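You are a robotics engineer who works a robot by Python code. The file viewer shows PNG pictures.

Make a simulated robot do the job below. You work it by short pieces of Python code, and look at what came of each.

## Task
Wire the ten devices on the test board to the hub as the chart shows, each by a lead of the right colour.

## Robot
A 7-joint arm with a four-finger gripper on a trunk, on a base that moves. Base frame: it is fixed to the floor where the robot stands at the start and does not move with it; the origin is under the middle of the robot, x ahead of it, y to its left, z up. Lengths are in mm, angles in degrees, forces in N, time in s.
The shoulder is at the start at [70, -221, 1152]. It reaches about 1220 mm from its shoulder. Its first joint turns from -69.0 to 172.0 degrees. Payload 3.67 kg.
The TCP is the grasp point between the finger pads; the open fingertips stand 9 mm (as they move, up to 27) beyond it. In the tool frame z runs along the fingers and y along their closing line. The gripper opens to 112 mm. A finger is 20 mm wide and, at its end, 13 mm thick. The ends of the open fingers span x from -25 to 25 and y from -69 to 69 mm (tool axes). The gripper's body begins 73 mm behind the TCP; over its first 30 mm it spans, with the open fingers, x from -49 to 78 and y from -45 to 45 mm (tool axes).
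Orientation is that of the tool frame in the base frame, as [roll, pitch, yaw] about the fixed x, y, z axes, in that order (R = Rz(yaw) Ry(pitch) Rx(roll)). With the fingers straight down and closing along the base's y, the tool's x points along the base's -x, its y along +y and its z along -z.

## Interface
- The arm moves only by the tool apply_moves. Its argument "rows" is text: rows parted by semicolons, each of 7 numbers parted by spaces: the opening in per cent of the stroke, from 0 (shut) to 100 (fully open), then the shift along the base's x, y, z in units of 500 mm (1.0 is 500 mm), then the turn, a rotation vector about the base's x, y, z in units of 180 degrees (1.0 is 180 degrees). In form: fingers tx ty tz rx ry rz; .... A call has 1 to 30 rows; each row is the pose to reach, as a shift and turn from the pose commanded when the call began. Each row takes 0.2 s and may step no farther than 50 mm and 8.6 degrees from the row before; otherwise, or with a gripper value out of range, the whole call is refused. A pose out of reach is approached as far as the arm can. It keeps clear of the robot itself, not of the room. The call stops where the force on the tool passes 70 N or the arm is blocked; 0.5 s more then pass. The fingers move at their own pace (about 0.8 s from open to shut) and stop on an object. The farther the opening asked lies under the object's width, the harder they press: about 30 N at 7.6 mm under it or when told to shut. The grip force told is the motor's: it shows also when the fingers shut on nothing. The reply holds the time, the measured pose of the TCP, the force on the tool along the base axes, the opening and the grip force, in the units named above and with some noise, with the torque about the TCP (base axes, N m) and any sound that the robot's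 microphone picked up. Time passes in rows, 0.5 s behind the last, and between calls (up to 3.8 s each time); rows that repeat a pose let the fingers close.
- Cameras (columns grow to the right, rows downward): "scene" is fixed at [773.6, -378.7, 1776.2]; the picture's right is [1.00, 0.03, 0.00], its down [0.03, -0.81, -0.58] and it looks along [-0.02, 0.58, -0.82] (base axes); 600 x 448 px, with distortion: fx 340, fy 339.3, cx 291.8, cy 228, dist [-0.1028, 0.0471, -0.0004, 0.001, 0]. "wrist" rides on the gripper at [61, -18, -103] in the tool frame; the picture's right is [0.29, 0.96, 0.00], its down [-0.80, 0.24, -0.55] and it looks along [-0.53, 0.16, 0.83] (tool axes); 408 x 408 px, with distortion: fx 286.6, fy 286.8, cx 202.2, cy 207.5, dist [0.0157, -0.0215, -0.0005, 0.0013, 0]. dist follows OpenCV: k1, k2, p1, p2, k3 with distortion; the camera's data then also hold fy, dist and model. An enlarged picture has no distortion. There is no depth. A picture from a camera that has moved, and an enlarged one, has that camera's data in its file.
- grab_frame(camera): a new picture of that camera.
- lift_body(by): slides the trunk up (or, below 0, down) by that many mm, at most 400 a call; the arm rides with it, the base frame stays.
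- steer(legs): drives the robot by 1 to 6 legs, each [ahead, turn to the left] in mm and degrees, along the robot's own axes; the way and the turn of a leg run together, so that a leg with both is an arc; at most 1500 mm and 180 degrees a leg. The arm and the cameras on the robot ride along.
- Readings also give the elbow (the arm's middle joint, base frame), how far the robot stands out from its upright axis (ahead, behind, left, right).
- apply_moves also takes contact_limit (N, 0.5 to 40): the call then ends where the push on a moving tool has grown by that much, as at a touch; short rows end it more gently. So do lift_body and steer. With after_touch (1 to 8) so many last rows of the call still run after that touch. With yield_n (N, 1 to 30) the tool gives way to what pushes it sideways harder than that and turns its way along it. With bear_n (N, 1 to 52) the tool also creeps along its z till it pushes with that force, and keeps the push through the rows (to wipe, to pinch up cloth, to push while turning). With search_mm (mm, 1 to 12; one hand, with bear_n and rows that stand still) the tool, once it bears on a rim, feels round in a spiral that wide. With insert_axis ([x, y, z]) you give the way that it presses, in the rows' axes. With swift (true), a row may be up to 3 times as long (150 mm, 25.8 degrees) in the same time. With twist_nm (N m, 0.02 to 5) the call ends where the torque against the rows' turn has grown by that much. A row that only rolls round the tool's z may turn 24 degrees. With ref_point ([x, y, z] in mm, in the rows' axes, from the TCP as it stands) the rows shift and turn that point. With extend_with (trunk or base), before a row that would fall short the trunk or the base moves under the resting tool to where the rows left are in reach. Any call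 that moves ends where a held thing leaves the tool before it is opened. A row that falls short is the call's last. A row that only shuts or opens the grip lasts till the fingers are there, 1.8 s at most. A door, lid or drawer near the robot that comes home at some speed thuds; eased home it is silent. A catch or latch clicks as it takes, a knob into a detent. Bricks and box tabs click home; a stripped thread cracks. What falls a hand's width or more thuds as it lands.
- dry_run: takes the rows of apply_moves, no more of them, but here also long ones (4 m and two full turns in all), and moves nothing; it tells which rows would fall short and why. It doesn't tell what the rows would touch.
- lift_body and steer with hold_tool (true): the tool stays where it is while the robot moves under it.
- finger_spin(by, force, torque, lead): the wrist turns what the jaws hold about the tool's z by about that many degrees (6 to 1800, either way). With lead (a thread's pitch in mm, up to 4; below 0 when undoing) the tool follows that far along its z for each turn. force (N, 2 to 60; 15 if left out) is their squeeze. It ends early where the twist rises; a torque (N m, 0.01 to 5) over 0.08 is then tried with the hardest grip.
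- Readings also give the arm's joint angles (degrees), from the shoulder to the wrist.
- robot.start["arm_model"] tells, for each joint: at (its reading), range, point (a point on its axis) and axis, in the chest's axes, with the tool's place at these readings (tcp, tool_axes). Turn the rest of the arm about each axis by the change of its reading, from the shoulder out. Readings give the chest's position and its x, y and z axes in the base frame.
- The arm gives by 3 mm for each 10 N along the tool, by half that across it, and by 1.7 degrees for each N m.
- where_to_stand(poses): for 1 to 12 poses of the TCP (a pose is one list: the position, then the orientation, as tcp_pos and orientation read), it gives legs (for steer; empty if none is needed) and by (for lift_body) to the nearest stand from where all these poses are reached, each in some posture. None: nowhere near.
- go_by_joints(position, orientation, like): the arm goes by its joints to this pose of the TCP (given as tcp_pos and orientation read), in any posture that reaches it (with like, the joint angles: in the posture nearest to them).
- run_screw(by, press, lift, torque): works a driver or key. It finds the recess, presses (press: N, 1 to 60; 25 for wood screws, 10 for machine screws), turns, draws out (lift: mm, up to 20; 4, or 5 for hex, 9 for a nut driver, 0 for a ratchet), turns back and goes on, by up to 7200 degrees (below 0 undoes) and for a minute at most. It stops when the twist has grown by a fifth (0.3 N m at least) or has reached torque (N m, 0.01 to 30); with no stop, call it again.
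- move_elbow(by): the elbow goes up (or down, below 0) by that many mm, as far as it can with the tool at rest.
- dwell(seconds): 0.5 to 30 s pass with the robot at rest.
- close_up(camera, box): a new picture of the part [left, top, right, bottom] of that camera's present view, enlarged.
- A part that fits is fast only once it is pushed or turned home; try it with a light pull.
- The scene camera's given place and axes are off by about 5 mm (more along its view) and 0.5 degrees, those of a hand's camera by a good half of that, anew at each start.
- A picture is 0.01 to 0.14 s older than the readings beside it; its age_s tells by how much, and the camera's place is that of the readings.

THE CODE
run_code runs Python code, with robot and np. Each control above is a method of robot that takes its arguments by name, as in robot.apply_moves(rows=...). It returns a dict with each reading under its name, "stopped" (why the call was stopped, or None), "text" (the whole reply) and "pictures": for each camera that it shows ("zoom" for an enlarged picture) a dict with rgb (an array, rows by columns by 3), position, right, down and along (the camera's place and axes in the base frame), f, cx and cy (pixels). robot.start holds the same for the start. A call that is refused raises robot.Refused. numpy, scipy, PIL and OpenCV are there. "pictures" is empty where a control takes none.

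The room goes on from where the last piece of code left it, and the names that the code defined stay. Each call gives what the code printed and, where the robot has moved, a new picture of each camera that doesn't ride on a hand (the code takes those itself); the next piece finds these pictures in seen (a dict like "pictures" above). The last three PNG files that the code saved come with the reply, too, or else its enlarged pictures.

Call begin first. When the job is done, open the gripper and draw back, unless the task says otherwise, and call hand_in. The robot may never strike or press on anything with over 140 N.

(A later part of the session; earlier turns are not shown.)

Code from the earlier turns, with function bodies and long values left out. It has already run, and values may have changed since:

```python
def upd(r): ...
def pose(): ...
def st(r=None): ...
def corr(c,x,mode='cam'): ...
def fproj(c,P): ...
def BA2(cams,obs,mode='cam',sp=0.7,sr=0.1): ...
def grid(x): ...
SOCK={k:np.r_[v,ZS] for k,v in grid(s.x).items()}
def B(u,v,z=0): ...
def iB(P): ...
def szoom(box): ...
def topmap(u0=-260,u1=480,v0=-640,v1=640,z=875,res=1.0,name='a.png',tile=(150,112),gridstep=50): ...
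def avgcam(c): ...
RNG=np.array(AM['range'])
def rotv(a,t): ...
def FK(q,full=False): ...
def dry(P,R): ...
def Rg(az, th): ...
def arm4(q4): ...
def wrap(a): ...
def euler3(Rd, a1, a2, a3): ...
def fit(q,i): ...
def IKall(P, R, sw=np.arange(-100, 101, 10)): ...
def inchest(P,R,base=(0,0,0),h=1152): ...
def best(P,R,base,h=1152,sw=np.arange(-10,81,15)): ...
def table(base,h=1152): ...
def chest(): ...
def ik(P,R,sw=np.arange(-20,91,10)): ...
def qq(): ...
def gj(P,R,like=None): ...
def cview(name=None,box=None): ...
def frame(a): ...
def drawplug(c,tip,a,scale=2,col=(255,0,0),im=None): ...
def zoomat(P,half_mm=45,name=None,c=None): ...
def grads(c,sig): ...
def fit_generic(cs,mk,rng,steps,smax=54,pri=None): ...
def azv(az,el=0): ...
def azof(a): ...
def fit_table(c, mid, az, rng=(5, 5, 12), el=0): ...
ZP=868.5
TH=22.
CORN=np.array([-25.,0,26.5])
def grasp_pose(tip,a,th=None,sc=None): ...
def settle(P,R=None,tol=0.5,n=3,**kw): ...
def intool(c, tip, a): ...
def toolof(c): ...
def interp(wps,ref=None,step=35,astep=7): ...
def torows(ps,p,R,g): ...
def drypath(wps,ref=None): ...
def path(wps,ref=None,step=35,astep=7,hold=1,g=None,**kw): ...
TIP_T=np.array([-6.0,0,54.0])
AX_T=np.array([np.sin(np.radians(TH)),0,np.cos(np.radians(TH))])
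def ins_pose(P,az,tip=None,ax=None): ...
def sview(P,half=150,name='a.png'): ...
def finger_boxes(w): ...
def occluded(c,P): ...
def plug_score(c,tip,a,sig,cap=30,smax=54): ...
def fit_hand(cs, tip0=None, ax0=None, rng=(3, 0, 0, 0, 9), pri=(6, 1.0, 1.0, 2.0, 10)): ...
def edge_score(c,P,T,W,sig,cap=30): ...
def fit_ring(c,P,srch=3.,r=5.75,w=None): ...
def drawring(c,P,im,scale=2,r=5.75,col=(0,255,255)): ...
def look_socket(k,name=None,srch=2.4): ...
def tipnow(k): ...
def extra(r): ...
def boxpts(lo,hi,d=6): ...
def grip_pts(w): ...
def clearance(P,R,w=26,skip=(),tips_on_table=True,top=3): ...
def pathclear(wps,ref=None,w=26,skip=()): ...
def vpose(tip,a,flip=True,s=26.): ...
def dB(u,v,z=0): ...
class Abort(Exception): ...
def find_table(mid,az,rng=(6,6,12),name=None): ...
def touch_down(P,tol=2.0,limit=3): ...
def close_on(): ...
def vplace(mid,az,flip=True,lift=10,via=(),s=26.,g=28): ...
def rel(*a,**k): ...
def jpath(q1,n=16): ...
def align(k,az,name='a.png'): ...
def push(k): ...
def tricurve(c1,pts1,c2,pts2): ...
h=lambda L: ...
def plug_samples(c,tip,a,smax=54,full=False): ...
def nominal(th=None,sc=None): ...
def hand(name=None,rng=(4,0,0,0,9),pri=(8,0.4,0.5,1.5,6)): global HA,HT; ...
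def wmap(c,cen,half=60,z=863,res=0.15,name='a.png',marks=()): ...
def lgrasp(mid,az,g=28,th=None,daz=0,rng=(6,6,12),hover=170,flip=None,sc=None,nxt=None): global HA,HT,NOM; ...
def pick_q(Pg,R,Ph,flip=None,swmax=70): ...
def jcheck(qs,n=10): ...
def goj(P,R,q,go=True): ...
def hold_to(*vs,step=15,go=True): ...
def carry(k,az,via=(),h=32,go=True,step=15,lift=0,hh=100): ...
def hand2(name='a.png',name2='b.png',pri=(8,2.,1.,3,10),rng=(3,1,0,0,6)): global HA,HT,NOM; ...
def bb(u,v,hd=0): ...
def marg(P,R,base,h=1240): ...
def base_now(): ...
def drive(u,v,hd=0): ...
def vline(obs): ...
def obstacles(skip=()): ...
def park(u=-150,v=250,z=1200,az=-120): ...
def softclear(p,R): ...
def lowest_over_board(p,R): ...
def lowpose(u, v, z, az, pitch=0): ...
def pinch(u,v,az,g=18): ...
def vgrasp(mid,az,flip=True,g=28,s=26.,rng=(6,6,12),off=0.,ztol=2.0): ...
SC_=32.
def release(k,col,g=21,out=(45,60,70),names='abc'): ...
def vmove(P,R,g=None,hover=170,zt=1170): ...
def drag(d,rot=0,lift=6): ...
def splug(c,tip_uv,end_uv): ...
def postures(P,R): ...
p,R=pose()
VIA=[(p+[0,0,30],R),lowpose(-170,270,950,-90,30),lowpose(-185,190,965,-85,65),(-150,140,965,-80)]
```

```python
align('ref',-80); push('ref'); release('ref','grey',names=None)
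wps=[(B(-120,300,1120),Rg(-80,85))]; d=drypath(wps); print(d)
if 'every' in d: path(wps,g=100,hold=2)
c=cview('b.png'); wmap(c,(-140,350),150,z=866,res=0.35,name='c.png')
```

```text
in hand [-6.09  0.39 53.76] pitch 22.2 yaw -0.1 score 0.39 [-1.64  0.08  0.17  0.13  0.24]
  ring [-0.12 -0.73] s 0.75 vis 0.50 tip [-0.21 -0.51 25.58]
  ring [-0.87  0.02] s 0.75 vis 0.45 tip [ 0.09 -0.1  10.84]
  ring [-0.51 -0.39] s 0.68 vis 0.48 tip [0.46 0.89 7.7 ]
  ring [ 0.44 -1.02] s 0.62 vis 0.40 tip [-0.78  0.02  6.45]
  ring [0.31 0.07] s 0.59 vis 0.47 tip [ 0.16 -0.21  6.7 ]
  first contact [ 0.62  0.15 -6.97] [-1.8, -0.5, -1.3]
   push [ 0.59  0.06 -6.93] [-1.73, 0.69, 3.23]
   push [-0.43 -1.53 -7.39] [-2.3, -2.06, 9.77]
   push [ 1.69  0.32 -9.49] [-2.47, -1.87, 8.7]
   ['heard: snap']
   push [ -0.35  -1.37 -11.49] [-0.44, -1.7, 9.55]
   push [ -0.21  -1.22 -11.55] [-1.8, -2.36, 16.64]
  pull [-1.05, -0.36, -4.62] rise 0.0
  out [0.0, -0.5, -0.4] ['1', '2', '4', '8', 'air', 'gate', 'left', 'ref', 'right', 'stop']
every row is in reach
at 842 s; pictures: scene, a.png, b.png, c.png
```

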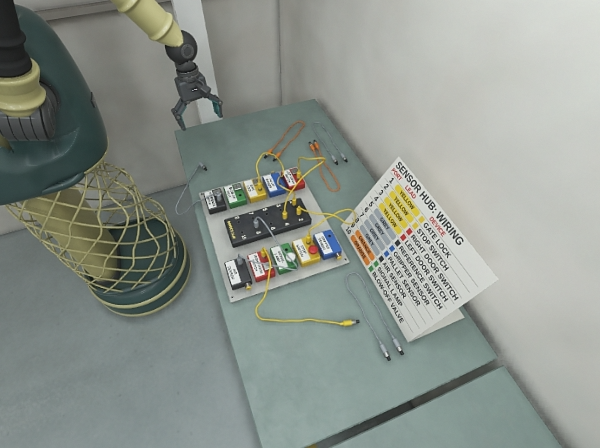

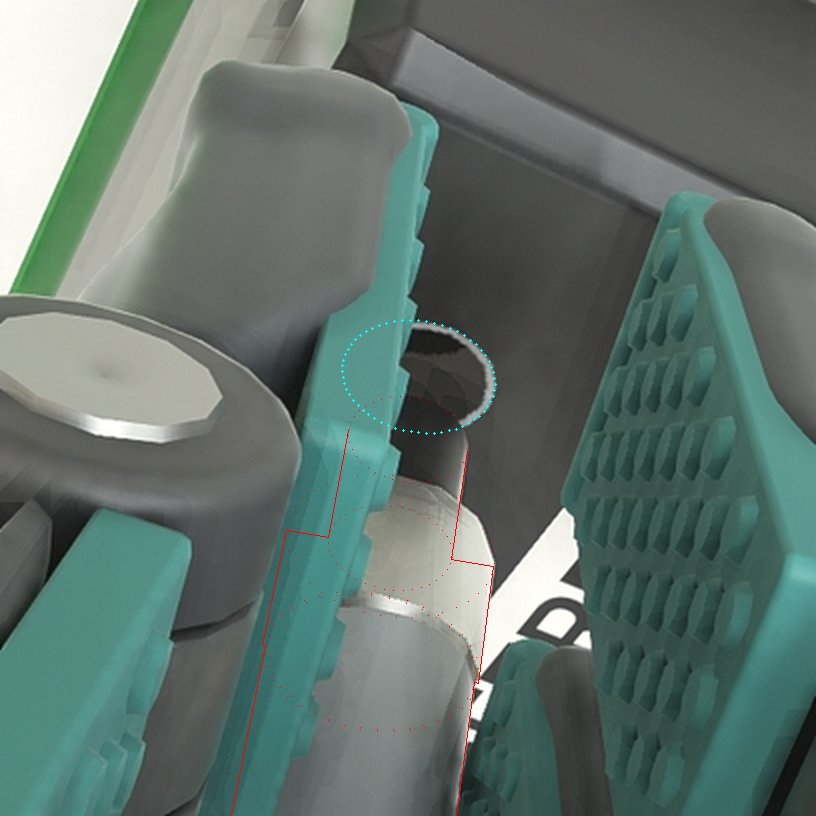

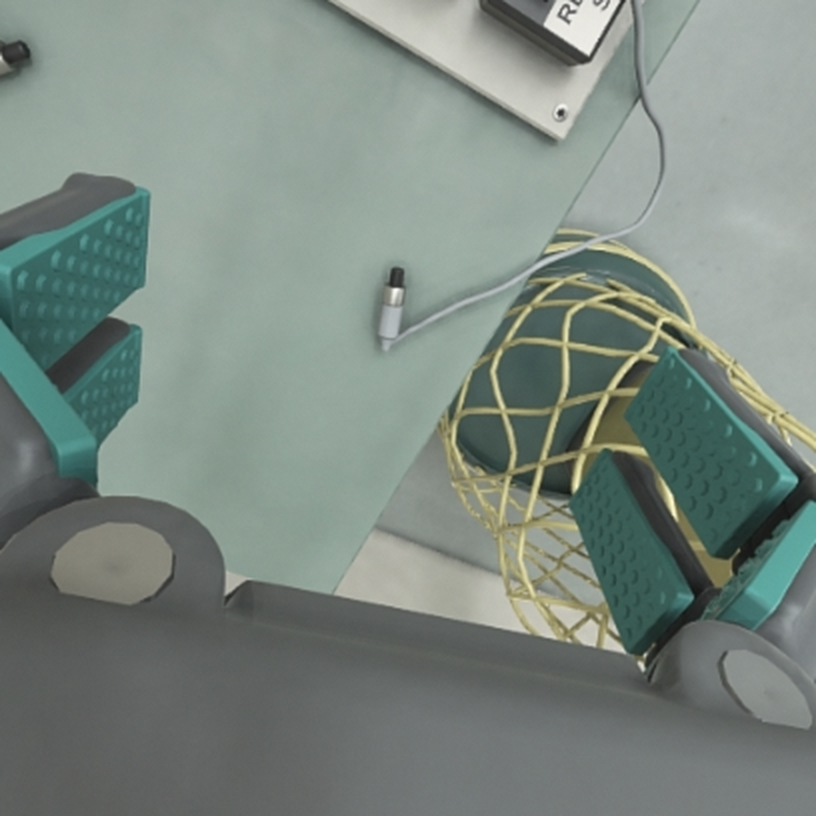

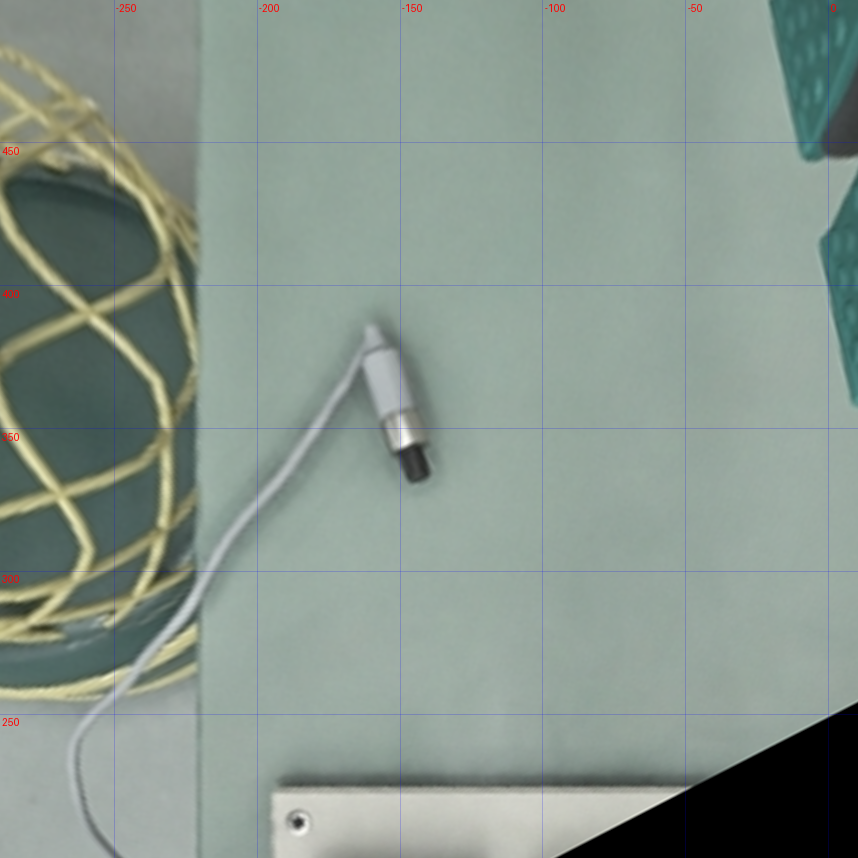

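```python
print(st())
topmap(-330,440,-250,640,868,1.0,'top.png')
cview('w.png')
```

```text
t 842.0 p [448.4, 524.1, 1118.1] o [179.8, -5.1, -57.0] F [-0.9, 0.3, 0.3] T [0.01, -0.01, -0.03] w 112.1 gf 0.1 stop None
None
at 842 s; pictures: top.png, w.png
```

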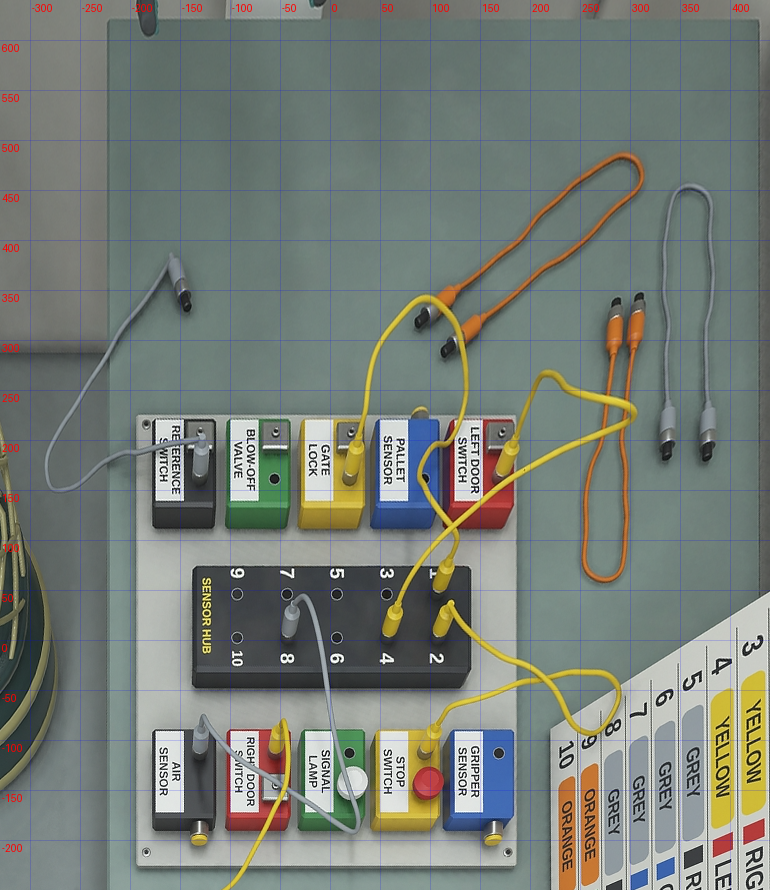

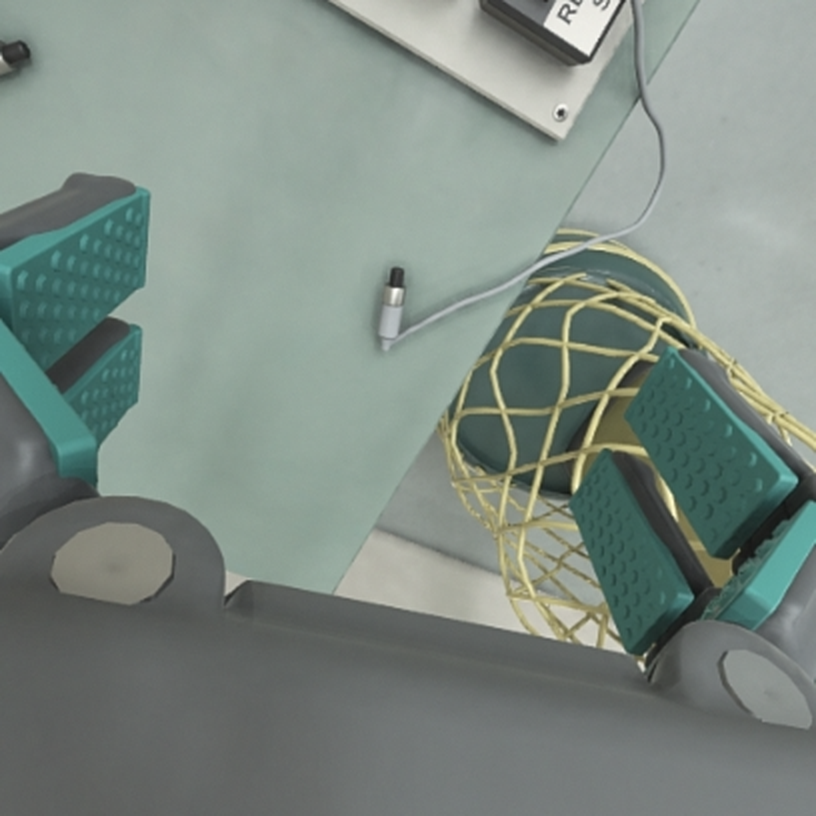

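```python
print(CORN,TH,SC_,TIP_T,AX_T,qq(),RNG)
c=zoomat(B(-151,355,ZP),70); wmap(c,(-151,355),60,865,0.15,'a.png')
tip,a=find_table(B(-151,355,ZP),-74,(8,8,14),'b.png')
```

```text
[-25.    0.   26.5] 22.0 32.0 [-6.  0. 54.] [0.37 0.   0.93] [164.1   5.1   2.5 132.5 -20.  -32.6 -82.8] [[ -66.  170.]
 [ -23.  147.]
 [-147.  147.]
 [   2.  144.]
 [-164.  164.]
 [-115.  115.]
 [-172.  172.]]
  plug [-143.7   332.29] az -72.5 score 0.43 [-1.15  0.12  1.47]
at 842 s; pictures: a.png, b.png
```

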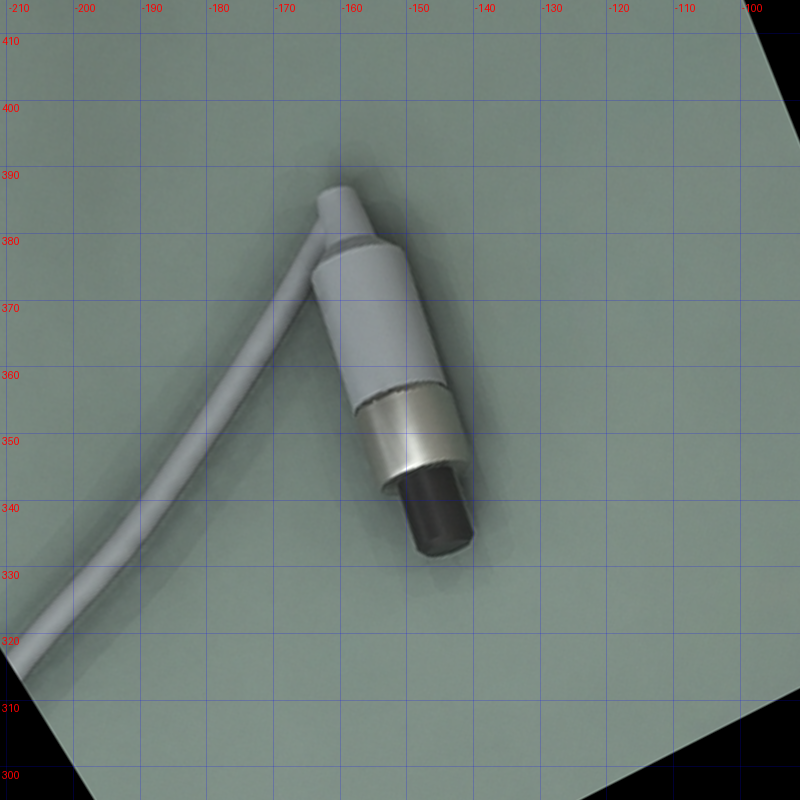

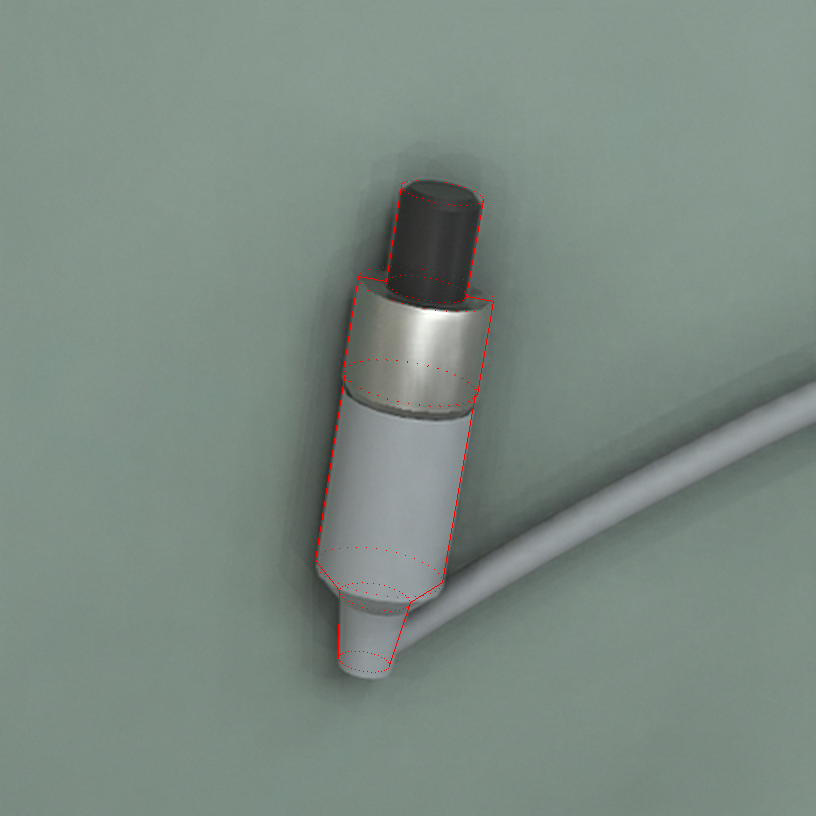

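```python
tipC,aC=tip.copy(),a.copy()
for az in (-120,-110,-100,-90,-75,45,60,90):
    P,R=ins_pose(SOCK['5']-[0,0,10],az,*nominal())
    print('lean',az,clearance(P,R,25,top=3),postures(P,R))
for az in (-40,-20,0,20):
    P,R=grasp_pose(B(-40,345,ZP)+azv(az)*25,azv(az)); print('grasp',az,clearance(P,R,31,top=2),postures(P,R))
for fl in (False,True):
    P,R=vpose(tipC,aC,fl,6.); P2,R2=vpose(B(-40,345,ZP)+azv(-20)*25,azv(-20),fl,6.)
    print(fl,drypath([(P+[0,0,45],R),(P,R),(P2,R2)])[:200],postures(P,R),postures(P2,R2))
```

```text
lean -120 [(-1.7, 'plugtop 8', 'knuckle'), (-0.1, 'plug 8', 'tip'), (5.3, 'hub', 'tip')] [[(39, 80, [116, 85, 52, 105, -75, -61, -47])], [(39, 80, [116, 85, 52, 105, 105, 61, 133])]]
lean -110 [(-3.2, 'plugtop 8', 'knuckle'), (-0.5, 'plug 8', 'tip'), (5.3, 'hub', 'tip')] [[(42, 80, [109, 83, 59, 102, -71, -65, -59])], [(42, 80, [109, 83, 59, 102, 109, 65, 121])]]
lean -100 [(1.2, 'plugtop 8', 'knuckle'), (1.9, 'plug 8', 'knuckle'), (5.3, 'hub', 'tip')] [[(45, 80, [104, 81, 64, 99, -69, -69, -70])], [(45, 80, [104, 81, 64, 99, 111, 69, 110])]]
lean -90 [(5.3, 'hub', 'tip'), (6.7, 'plug 4', 'knuckle'), (7.2, 'plug 8', 'knuckle')] [[(43, 70, [126, 75, 35, 96, -60, -66, -84])], [(43, 70, [126, 75, 35, 96, 120, 66, 96])]]
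lean -75 [(-3.3, 'plugtop 4', 'knuckle'), (1.9, 'plug 4', 'knuckle'), (5.3, 'hub', 'tip')] [[(43, 70, [119, 73, 42, 93, -59, -72, -98])], [(42, 70, [119, 73, 42, 93, 121, 72, 82])]]
lean 45 [(5.3, 'hub', 'tip'), (24.4, 'plugtop 4', 'knuckle'), (26.5, 'plugtop 1', 'prox')] [[(32, 0, [131, 14, -12, 99, -29, -44, 139])], [(40, 40, [130, 43, 16, 99, 112, 68, -16])]]
lean 60 [(5.3, 'hub', 'tip'), (27.3, 'plug 4', 'tip'), (28.4, 'plugtop 4', 'knuckle')] [[(36, 0, [133, 13, -12, 103, -36, -38, 133])], [(40, 50, [128, 50, 25, 103, 99, 73, -23])]]
lean 90 [(6.2, 'hub', 'tip'), (31.1, 'plug 8', 'tip'), (31.4, 'plug 4', 'tip')] [[(32, 0, [136, 13, -13, 112, -56, -26, 123])], [(32, 0, [136, 13, -13, 112, 124, 26, -57])]]
grasp -40 [(12.0, 'table', 'knuckle'), (100.5, 'plate', 'tip')] [[(12, 20, [116, -5, 21, 131, -125, -90, 2])], [(4, 50, [103, 18, 37, 131, 41, 111, 163])]]
grasp -20 [(12.0, 'table', 'knuckle'), (96.7, 'plate', 'tip')] [[(6, 0, [118, -15, 8, 138, -147, -85, 12])], [(6, 40, [107, 19, 26, 138, 19, 103, 158])]]
grasp 0 [(12.0, 'table', 'knuckle'), (82.7, 'plate', 'body')] [[(1, 90, [55, 62, 85, 140, 162, -79, -84])], [(3, 20, [113, 14, 10, 140, -3, 93, 162])]]
grasp 20 [(12.0, 'table', 'knuckle'), (52.9, 'dev', 'body')] [[(5, -20, [114, -9, -13, 138, 158, -96, 6])], [(5, 10, [117, 18, 0, 138, -30, 83, 161])]]
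False every row is in reach [[(9, 0, [136, -1, 2, 134, -1, -2, -105])], [(9, -10, [136, -10, -3, 134, -99, 10, -4])]] [[(25, 10, [132, 7, 7, 118, -35, -17, -127])], [(25, 20, [131, 15, 13, 118, 124, 24, 71])]]
True every row is in reach [[(9, -10, [136, -10, -3, 134, 81, -10, -4])], [(9, 10, [135, 7, 6, 134, 99, 10, -28])]] [[(25, 10, [132, 7, 7, 118, -35, -17, 53])], [(25, 20, [131, 15, 13, 118, 124, 24, -109])]]
at 842 s; pictures: scene
```

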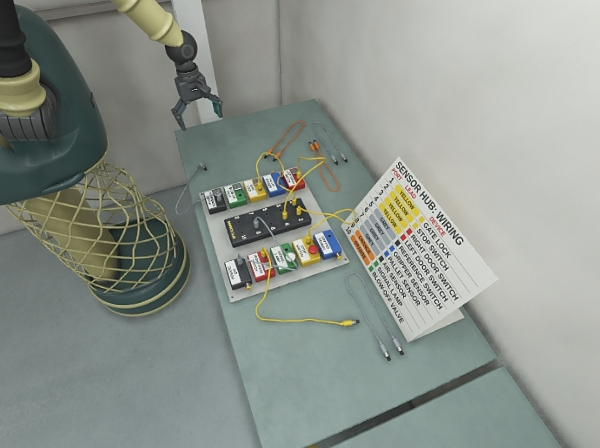

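```python
for (u,v,az) in ((0,380,-35),(0,380,-45),(20,370,-40),(0,400,-30)):
    P,R=grasp_pose(B(u,v,ZP)+azv(az)*25,azv(az)); print('grasp',u,v,az,clearance(P,R,31,top=2),postures(P,R))
vgrasp(tipC-aC*25,azof(aC),flip=False,g=26,s=6.)
cview('b.png'); st()
```

```text
grasp 0 380 -35 [(12.0, 'table', 'knuckle'), (133.5, 'plate', 'tip')] [[(16, 20, [116, -6, 22, 127, -129, -88, -3])], [(7, 50, [103, 17, 39, 127, 37, 107, 157])]]
grasp 0 380 -45 [(12.0, 'table', 'knuckle'), (135.4, 'plate', 'tip')] [[(20, 30, [113, 0, 28, 123, -121, -94, -7])], [(6, 50, [103, 14, 40, 123, 49, 109, 162])]]
grasp 20 370 -40 [(12.0, 'table', 'knuckle'), (124.7, 'plate', 'tip')] [[(20, 30, [113, 3, 27, 124, -128, -93, -10])], [(8, 50, [103, 17, 39, 124, 41, 106, 157])]]
grasp 0 400 -30 [(12.0, 'table', 'knuckle'), (152.3, 'plate', 'tip')] [[(15, 20, [116, -6, 22, 128, -132, -88, -4])], [(9, 40, [108, 9, 32, 128, 39, 101, 163])]]
  plug [-142.89  332.18] az -72.3 score 0.49 [0.35 0.63 0.25]
  clear [(34.5, 'table', 'knuckle'), (83.7, 'plate', 'tip'), (95.5, 'key', 'cam')]
  touch [ 1.41 -0.42  3.1 ] True
Traceback (most recent call last):
  File "code121", line 3, in <module>
    vgrasp(tipC-aC*25,azof(aC),flip=False,g=26,s=6.)
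    ~~~~~~^^^^^^^^^^^^^^^^^^^^^^^^^^^^^^^^^^^^^^^^^^
  File "code99", line 10, in vgrasp
    touch_down(P,ztol); rel((0,0,0.7)); close_on()
    ~~~~~~~~~~^^^^^^^^
  File "code49", line 12, in touch_down
    if e[2]>tol or not r['stopped']: raise Abort('touch height')
                                     ^^^^^^^^^^^^^^^^^^^^^^^^^^^
Abort: touch height
at 852 s; pictures: scene, a.png
```

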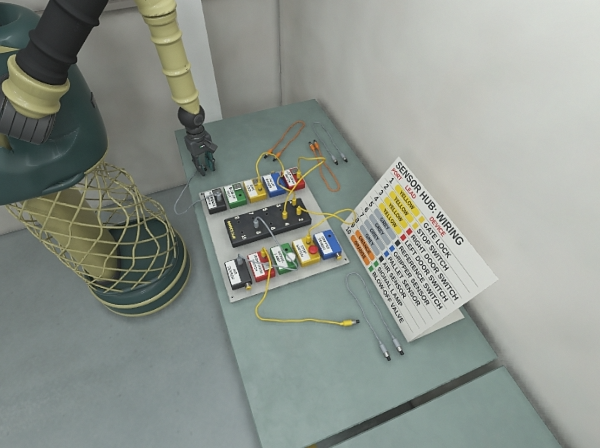

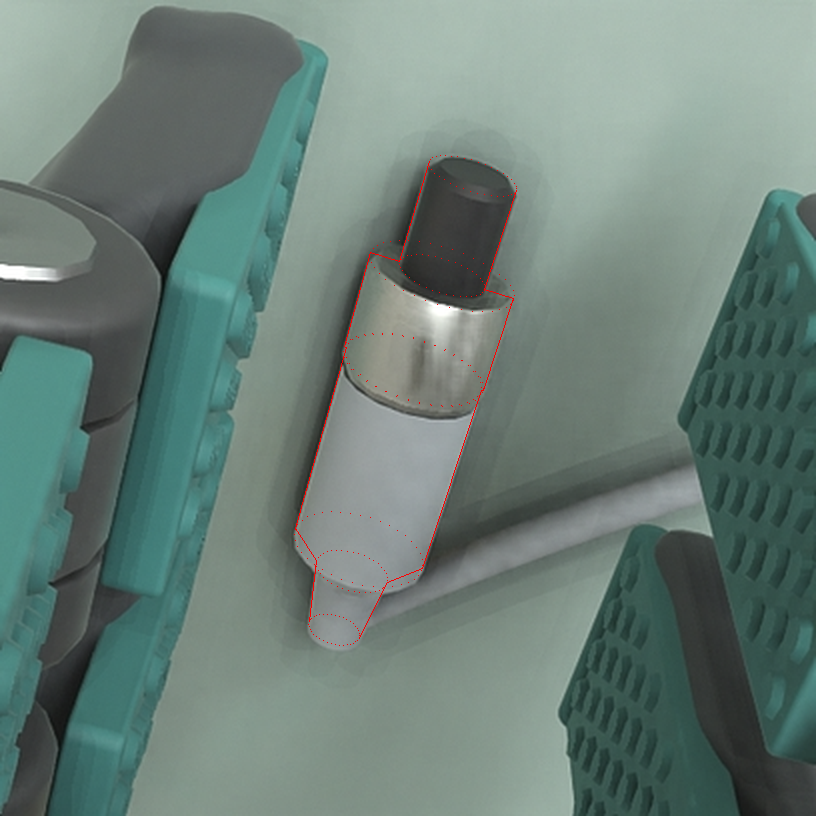

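```python
rel((0,0,2.0),hold=2); st(); zoomat(tipC-aC*28,45,'a.png'); sview(tipC-aC*28,50,'b.png')
```

```text
t 852.5 p [411.7, 548.3, 891.4] o [179.9, 0.0, -49.8] F [0.5, -0.3, 0.5] T [-0.02, 0.03, 0.01] w 29.3 gf 0.1 stop None
at 853 s; pictures: scene, a.png, b.png
```

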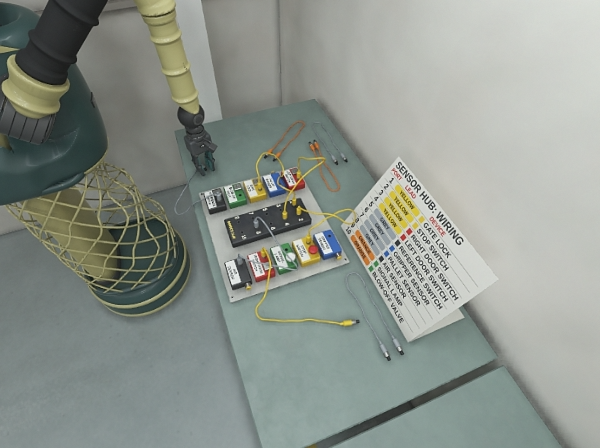

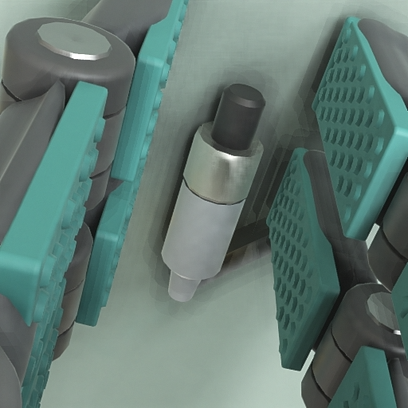

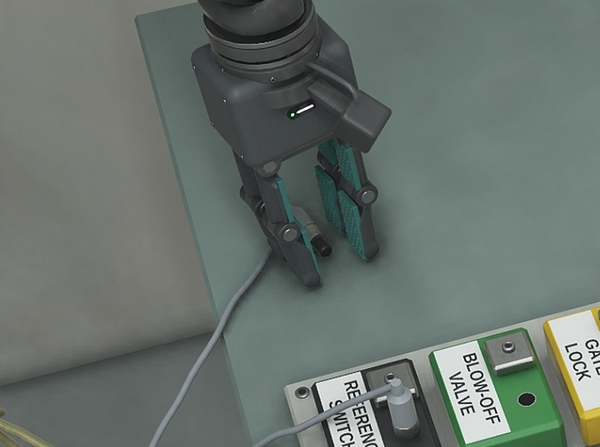

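```python
rel(g=19,hold=3)
P,R=vpose(tipC,aC,False,6.)
rel((0,0,2)); touch_down(P,2.5); rel((0,0,0.7)); close_on()
mid=B(15,378,ZP); az=-40
P2,R2=vpose(mid+azv(az)*25,azv(az),False,6.); print(drypath([(pose()[0]+[0,0,12],pose()[1]),(P2+[0,0,12],R2),(P2,R2)])[:100])
vplace(mid,az,flip=False,lift=10,s=6.)
cview('b.png'); topmap(-330,240,0,560,868,0.8,'top.png')
```

```text
touch [ 1.98 -0.82 -0.3 ] True
  grip 14.8 29.9
every row is in reach
  touch [ 1.22 -0.98 -0.9 ] True
at 867 s; pictures: scene, b.png, top.png
```

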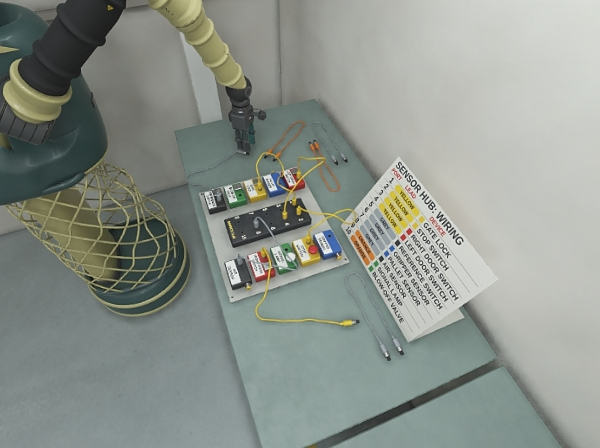

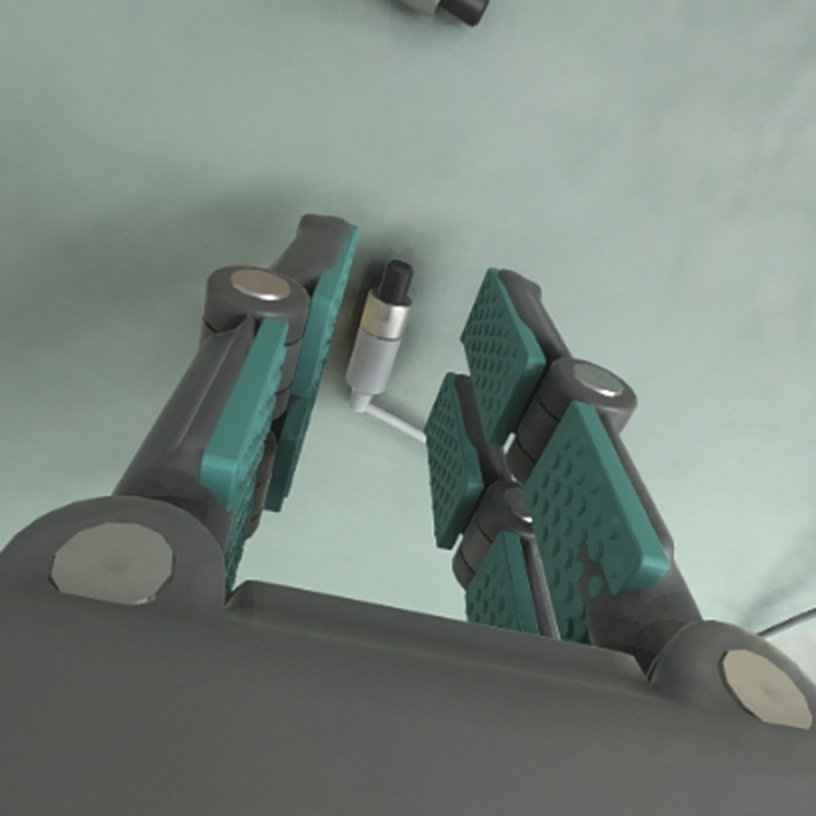

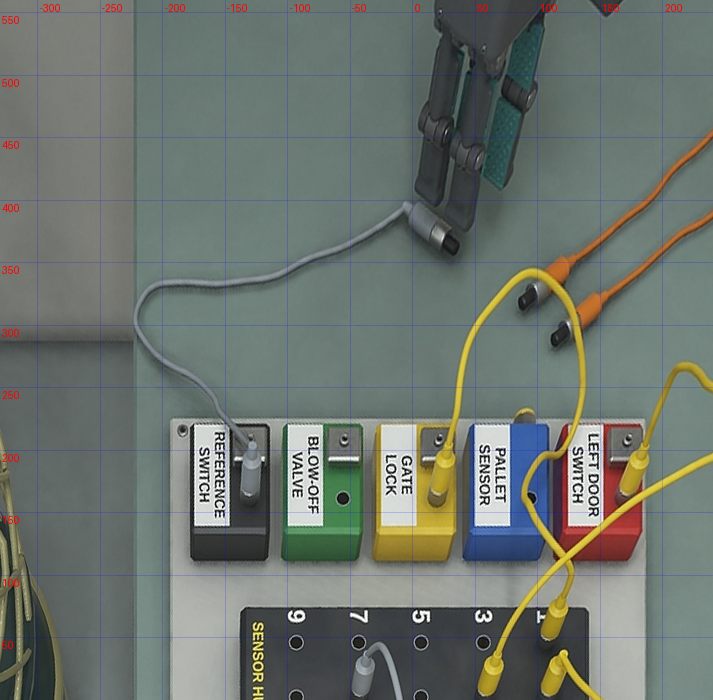

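```python
tip,a=find_table(B(17,379,ZP),-40,(8,8,12))
lgrasp(tip-a*25,azof(a),flip=False); st(); print(qq())
```

```text
plug [ 34.52 360.83] az -39.4 score 0.49 [ 0.1  -2.92  0.58]
  clear [(12.0, 'table', 'knuckle'), (131.0, 'plate', 'tip'), (148.2, 'nose', 'tip')]
  margin 20 swivel 30
  joint path: clear (145.9, 'key', 'tip') low over board 1028, trunk 659 (0, 0) [ 131.    8.   34.  132. -120.  -90.  -21.]
  plug [ 34.33 361.84] az -39.8 score 0.54 [-0.79  0.82 -0.36]
  touch [-1.27 -1.39 -1.01] True
  grip 14.3 29.7
  in hand [-5.8   0.44 54.14] pitch 22.6 yaw 0.2 score 0.33 [-1.18 -0.03  0.03 -0.18  0.62]
t 881.7 p [520.8, 653.5, 918.4] o [179.9, -67.7, -16.7] F [-0.3, 0.0, 0.1] T [0.01, -0.01, 0.0] w 14.3 gf 29.9 stop None
[ 117.4   -1.3   25.6  125.8 -124.7  -89.1   -8.3]
at 882 s; pictures: scene, a.png, b.png
```

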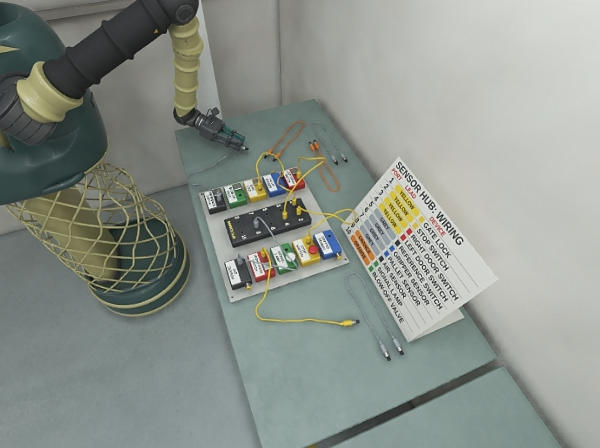

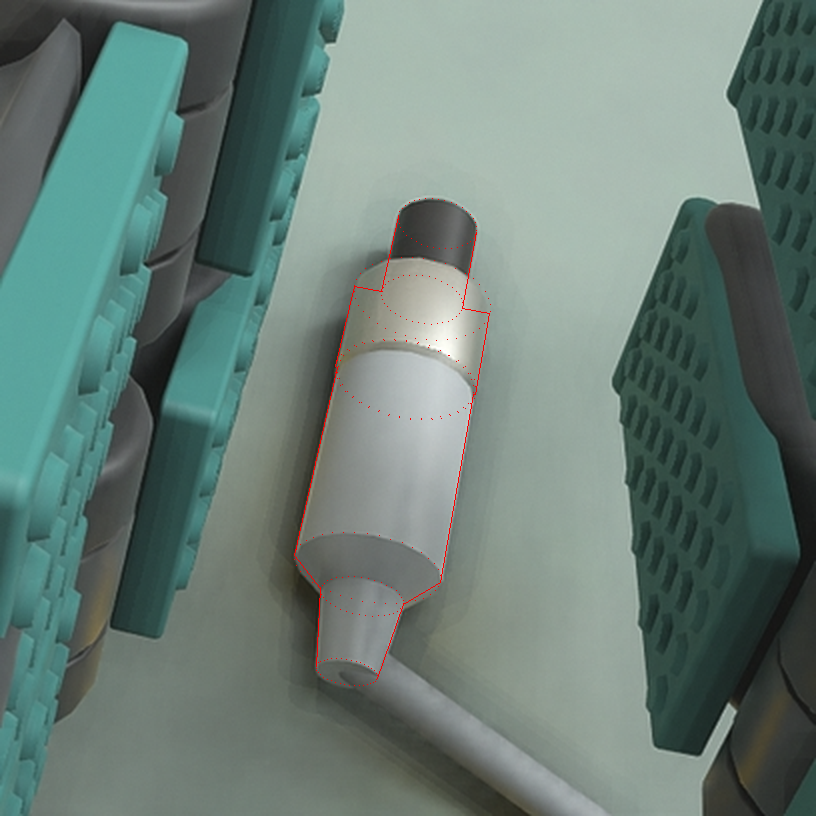

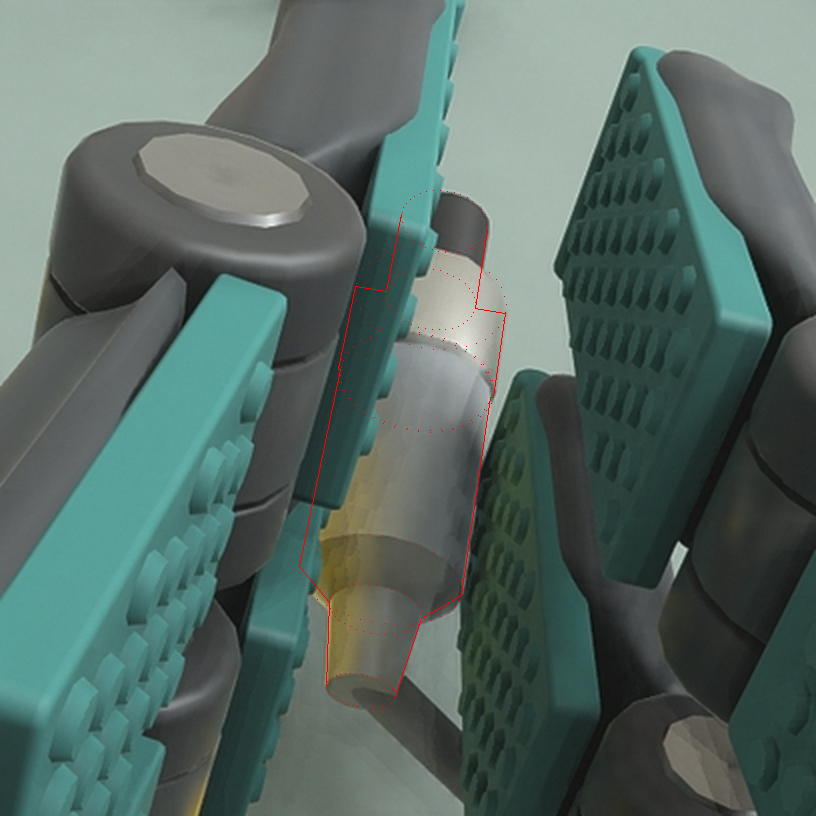

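```python
p,R=pose()
hold_to((p+[0,0,60],R),lowpose(0,330,990,-60,40),(-15,270,1010,-85),(-15,140,1020,-90),go=False)
hold_to((p+[0,0,60],R),lowpose(0,330,990,-60,40),(-15,270,1010,-85),(-15,140,1020,-90))
sview(B(-60,150,960),220,'a.png'); cview('b.png')
carry('5',-90,via=[(-12,21,1005,-90)],hh=70,go=False)
```

```text
every row is in reach (66.4, 'table', 'knuckle')
   every row is in reach (66.4, 'table', 'knuckle')
  q [137.1  72.8  38.  108.8 -59.4 -70.5 -67. ] F [-0.6, -0.5, -0.6]
   every row is in reach | path (22.4, 'plug 4', 'tip') | final [(3.6, 'hub', 'tip'), (6.1, 'plug 4', 'knuckle'), (6.6, 'plug 8', 'knuckle'), (9.2, 'plugtop 4', 'knuckle')]
at 891 s; pictures: scene, a.png, b.png
```

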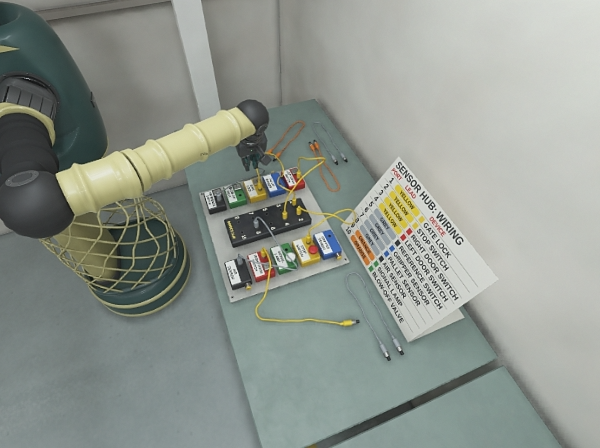

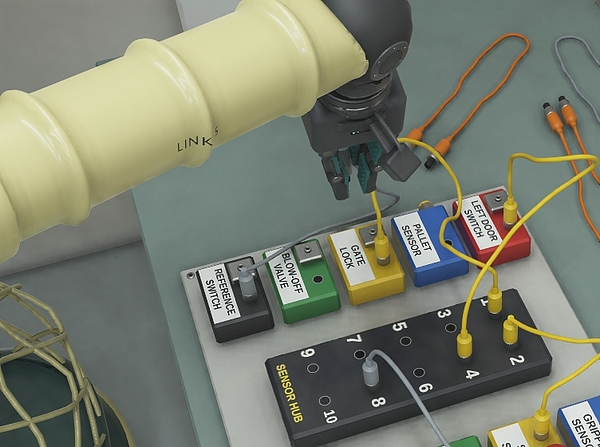

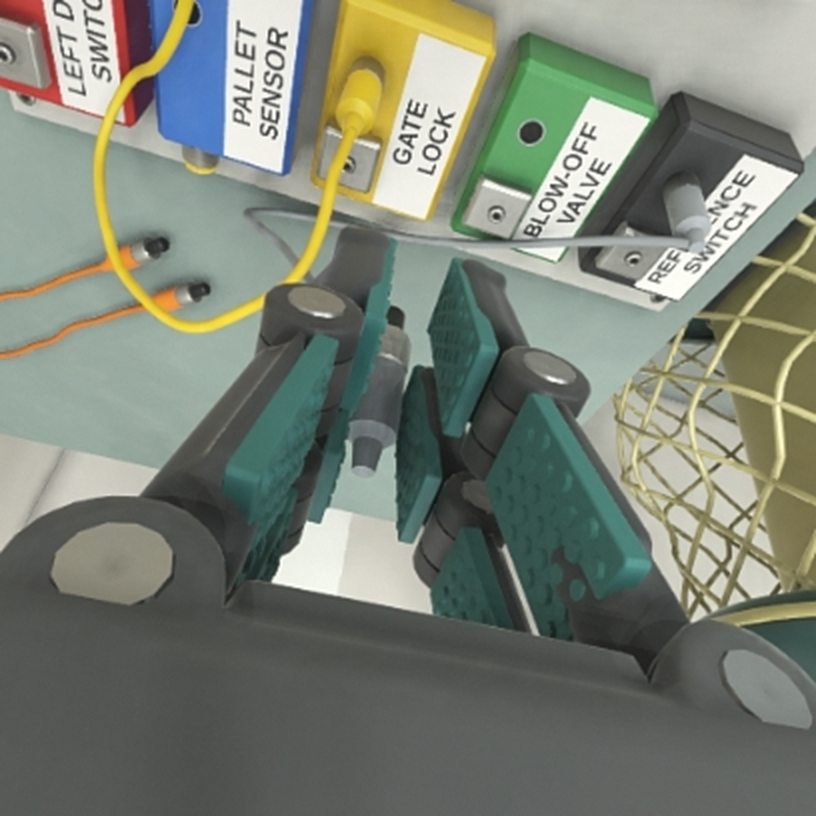

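```python
carry('5',-90,via=[(-12,21,1005,-90)],hh=70)
sview(B(-20,100,960),200,'a.png'); cview('b.png'); st()
```

```text
every row is in reach | path (22.4, 'plug 4', 'tip') | final [(3.6, 'hub', 'tip'), (6.1, 'plug 4', 'knuckle'), (6.6, 'plug 8', 'knuckle'), (9.2, 'plugtop 4', 'knuckle')]
  q [131.   75.9  35.   97.1 -59.2 -69.5 -82.1] F [0.2, 0.0, 0.7]
t 893.9 p [677.5, 288.6, 979.2] o [-179.8, 22.6, -67.4] F [0.2, 0.0, 0.7] T [-0.03, -0.03, -0.02] w 14.3 gf 30.4 stop None
at 894 s; pictures: scene, a.png, b.png
```

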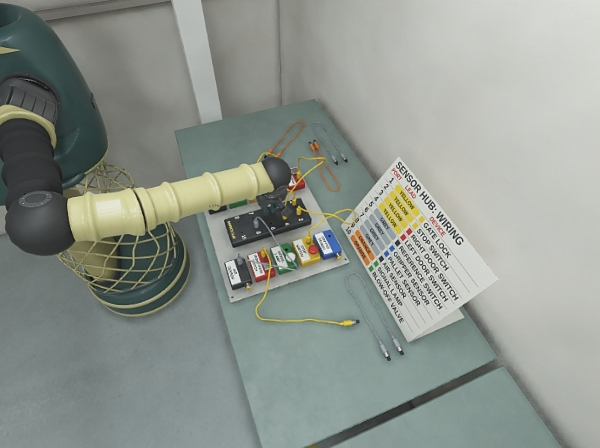

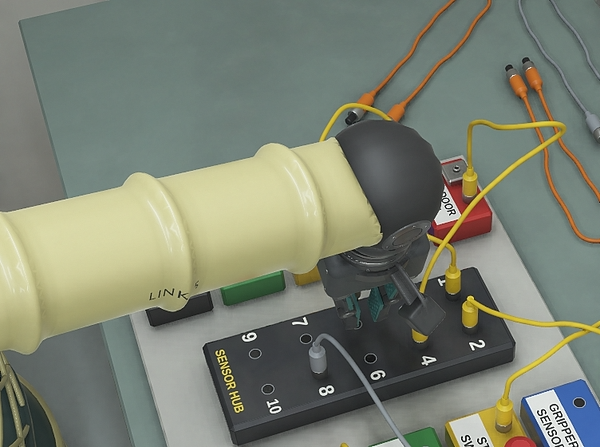

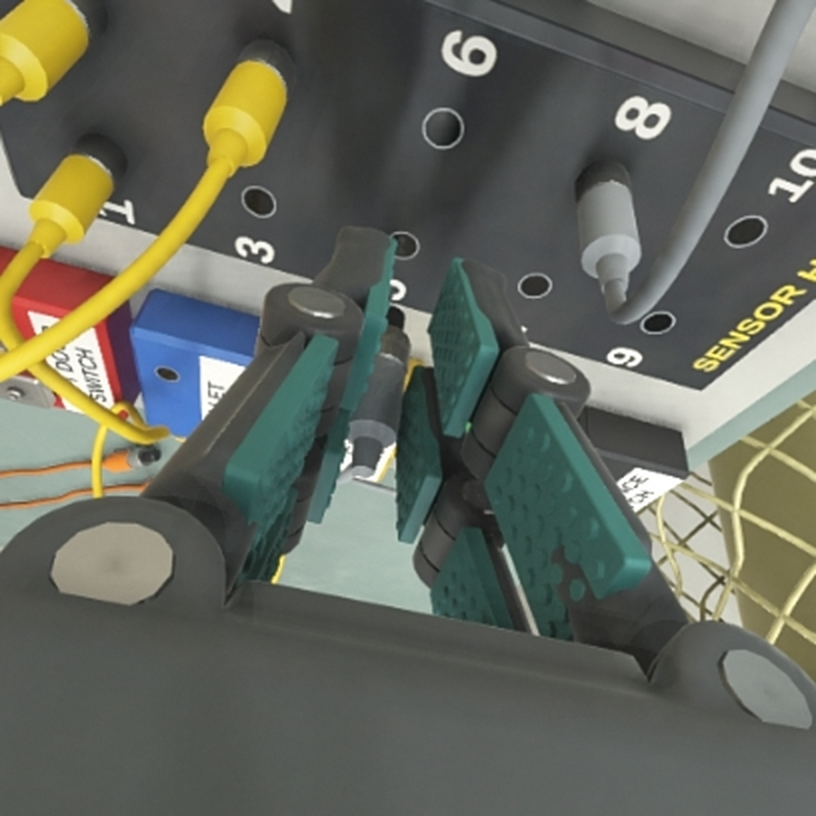

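```python
align('5',-90); st(); cview('b.png')
```

```text
in hand [-5.47  0.16 54.09] pitch 23.1 yaw -0.1 score 0.41 [-1.09  0.   -0.06  0.13  1.1 ]
  ring [-0.54 -0.5 ] s 0.76 vis 0.55 tip [-0.1   1.31 22.86]
  ring [-0.15 -1.19] s 0.76 vis 0.45 tip [-0.14  0.1  12.08]
  ring [-0.91 -0.5 ] s 0.70 vis 0.38 tip [ 0.05 -0.57  8.06]
  ring [ 0.51 -0.9 ] s 0.63 vis 0.50 tip [0.22 1.26 5.67]
  ring [ 0.15 -0.54] s 0.60 vis 0.45 tip [ 0.59 -0.69  6.8 ]
t 898.6 p [678.3, 287.7, 954.2] o [179.9, 23.4, -67.0] F [0.7, 0.0, -0.4] T [0.0, -0.04, -0.01] w 14.3 gf 30.5 stop None
at 899 s; pictures: scene, a.png, b.png
```

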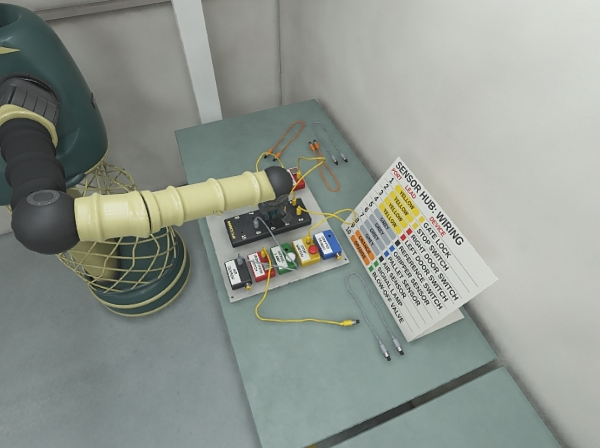

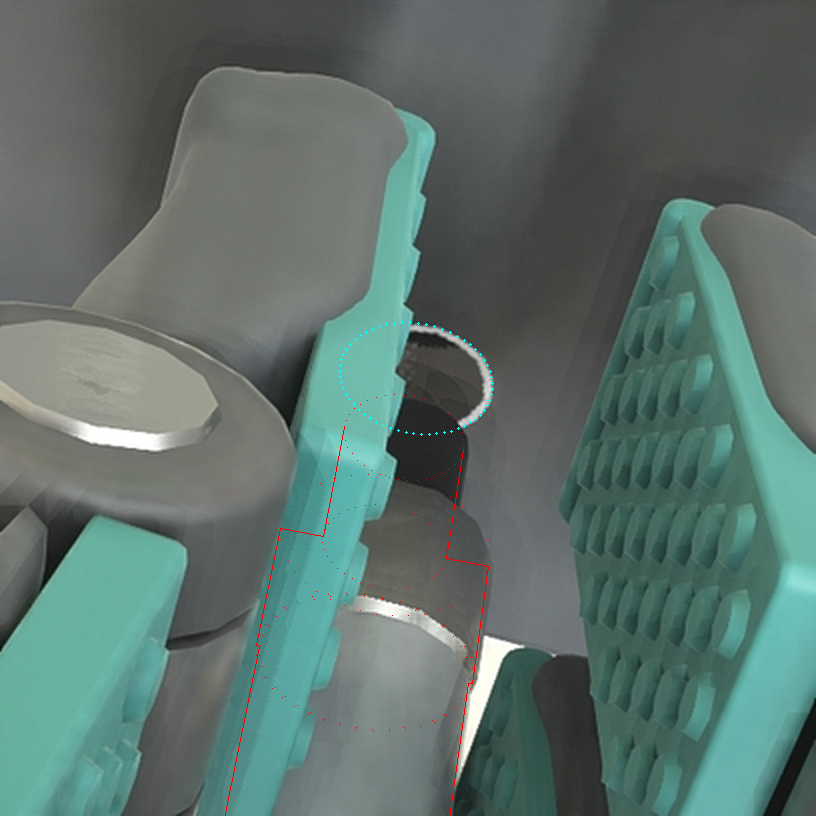

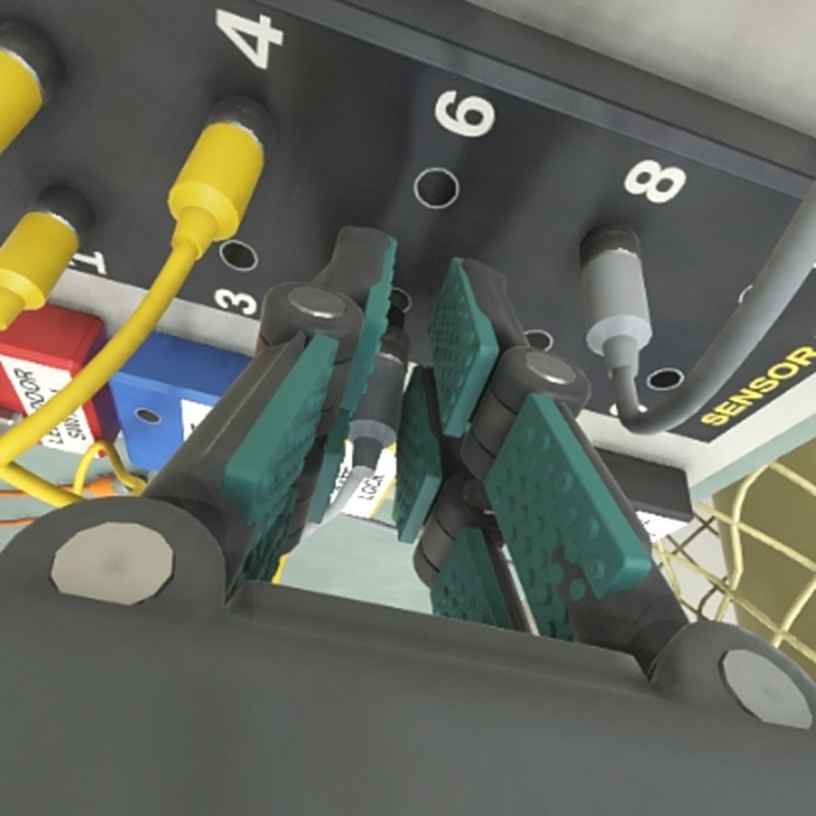

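```python
push('5'); release('5','grey',names=None); cview('b.png'); st()
```

```text
first contact [ 0.26 -1.86 -6.43] [1.9, -0.5, 0.3]
   push [ 0.39 -1.71 -6.53] [1.56, -1.83, 4.99]
   push [-0.4  -1.24 -5.63] [1.75, -2.05, 8.55]
   push [ 1.06 -0.63 -6.58] [1.58, -2.05, 10.92]
   ['heard: snap']
   push [  0.42  -0.88 -10.73] [1.47, -1.47, 8.88]
   push [  0.56  -0.83 -11.18] [1.48, -2.54, 14.34]
  pull [2.76, 2.86, -5.03] rise 0.1
  out [0.0, 0.2, -0.2] ['1', '2', '4', '5', '8', 'air', 'gate', 'left', 'ref', 'right', 'stop']
t 921.8 p [694.8, 243.3, 1106.1] o [-180.0, 23.4, -67.4] F [0.0, 0.2, -0.2] T [0.0, 0.02, -0.01] w 23.4 gf 0.0 stop None
at 922 s; pictures: scene, b.png
```

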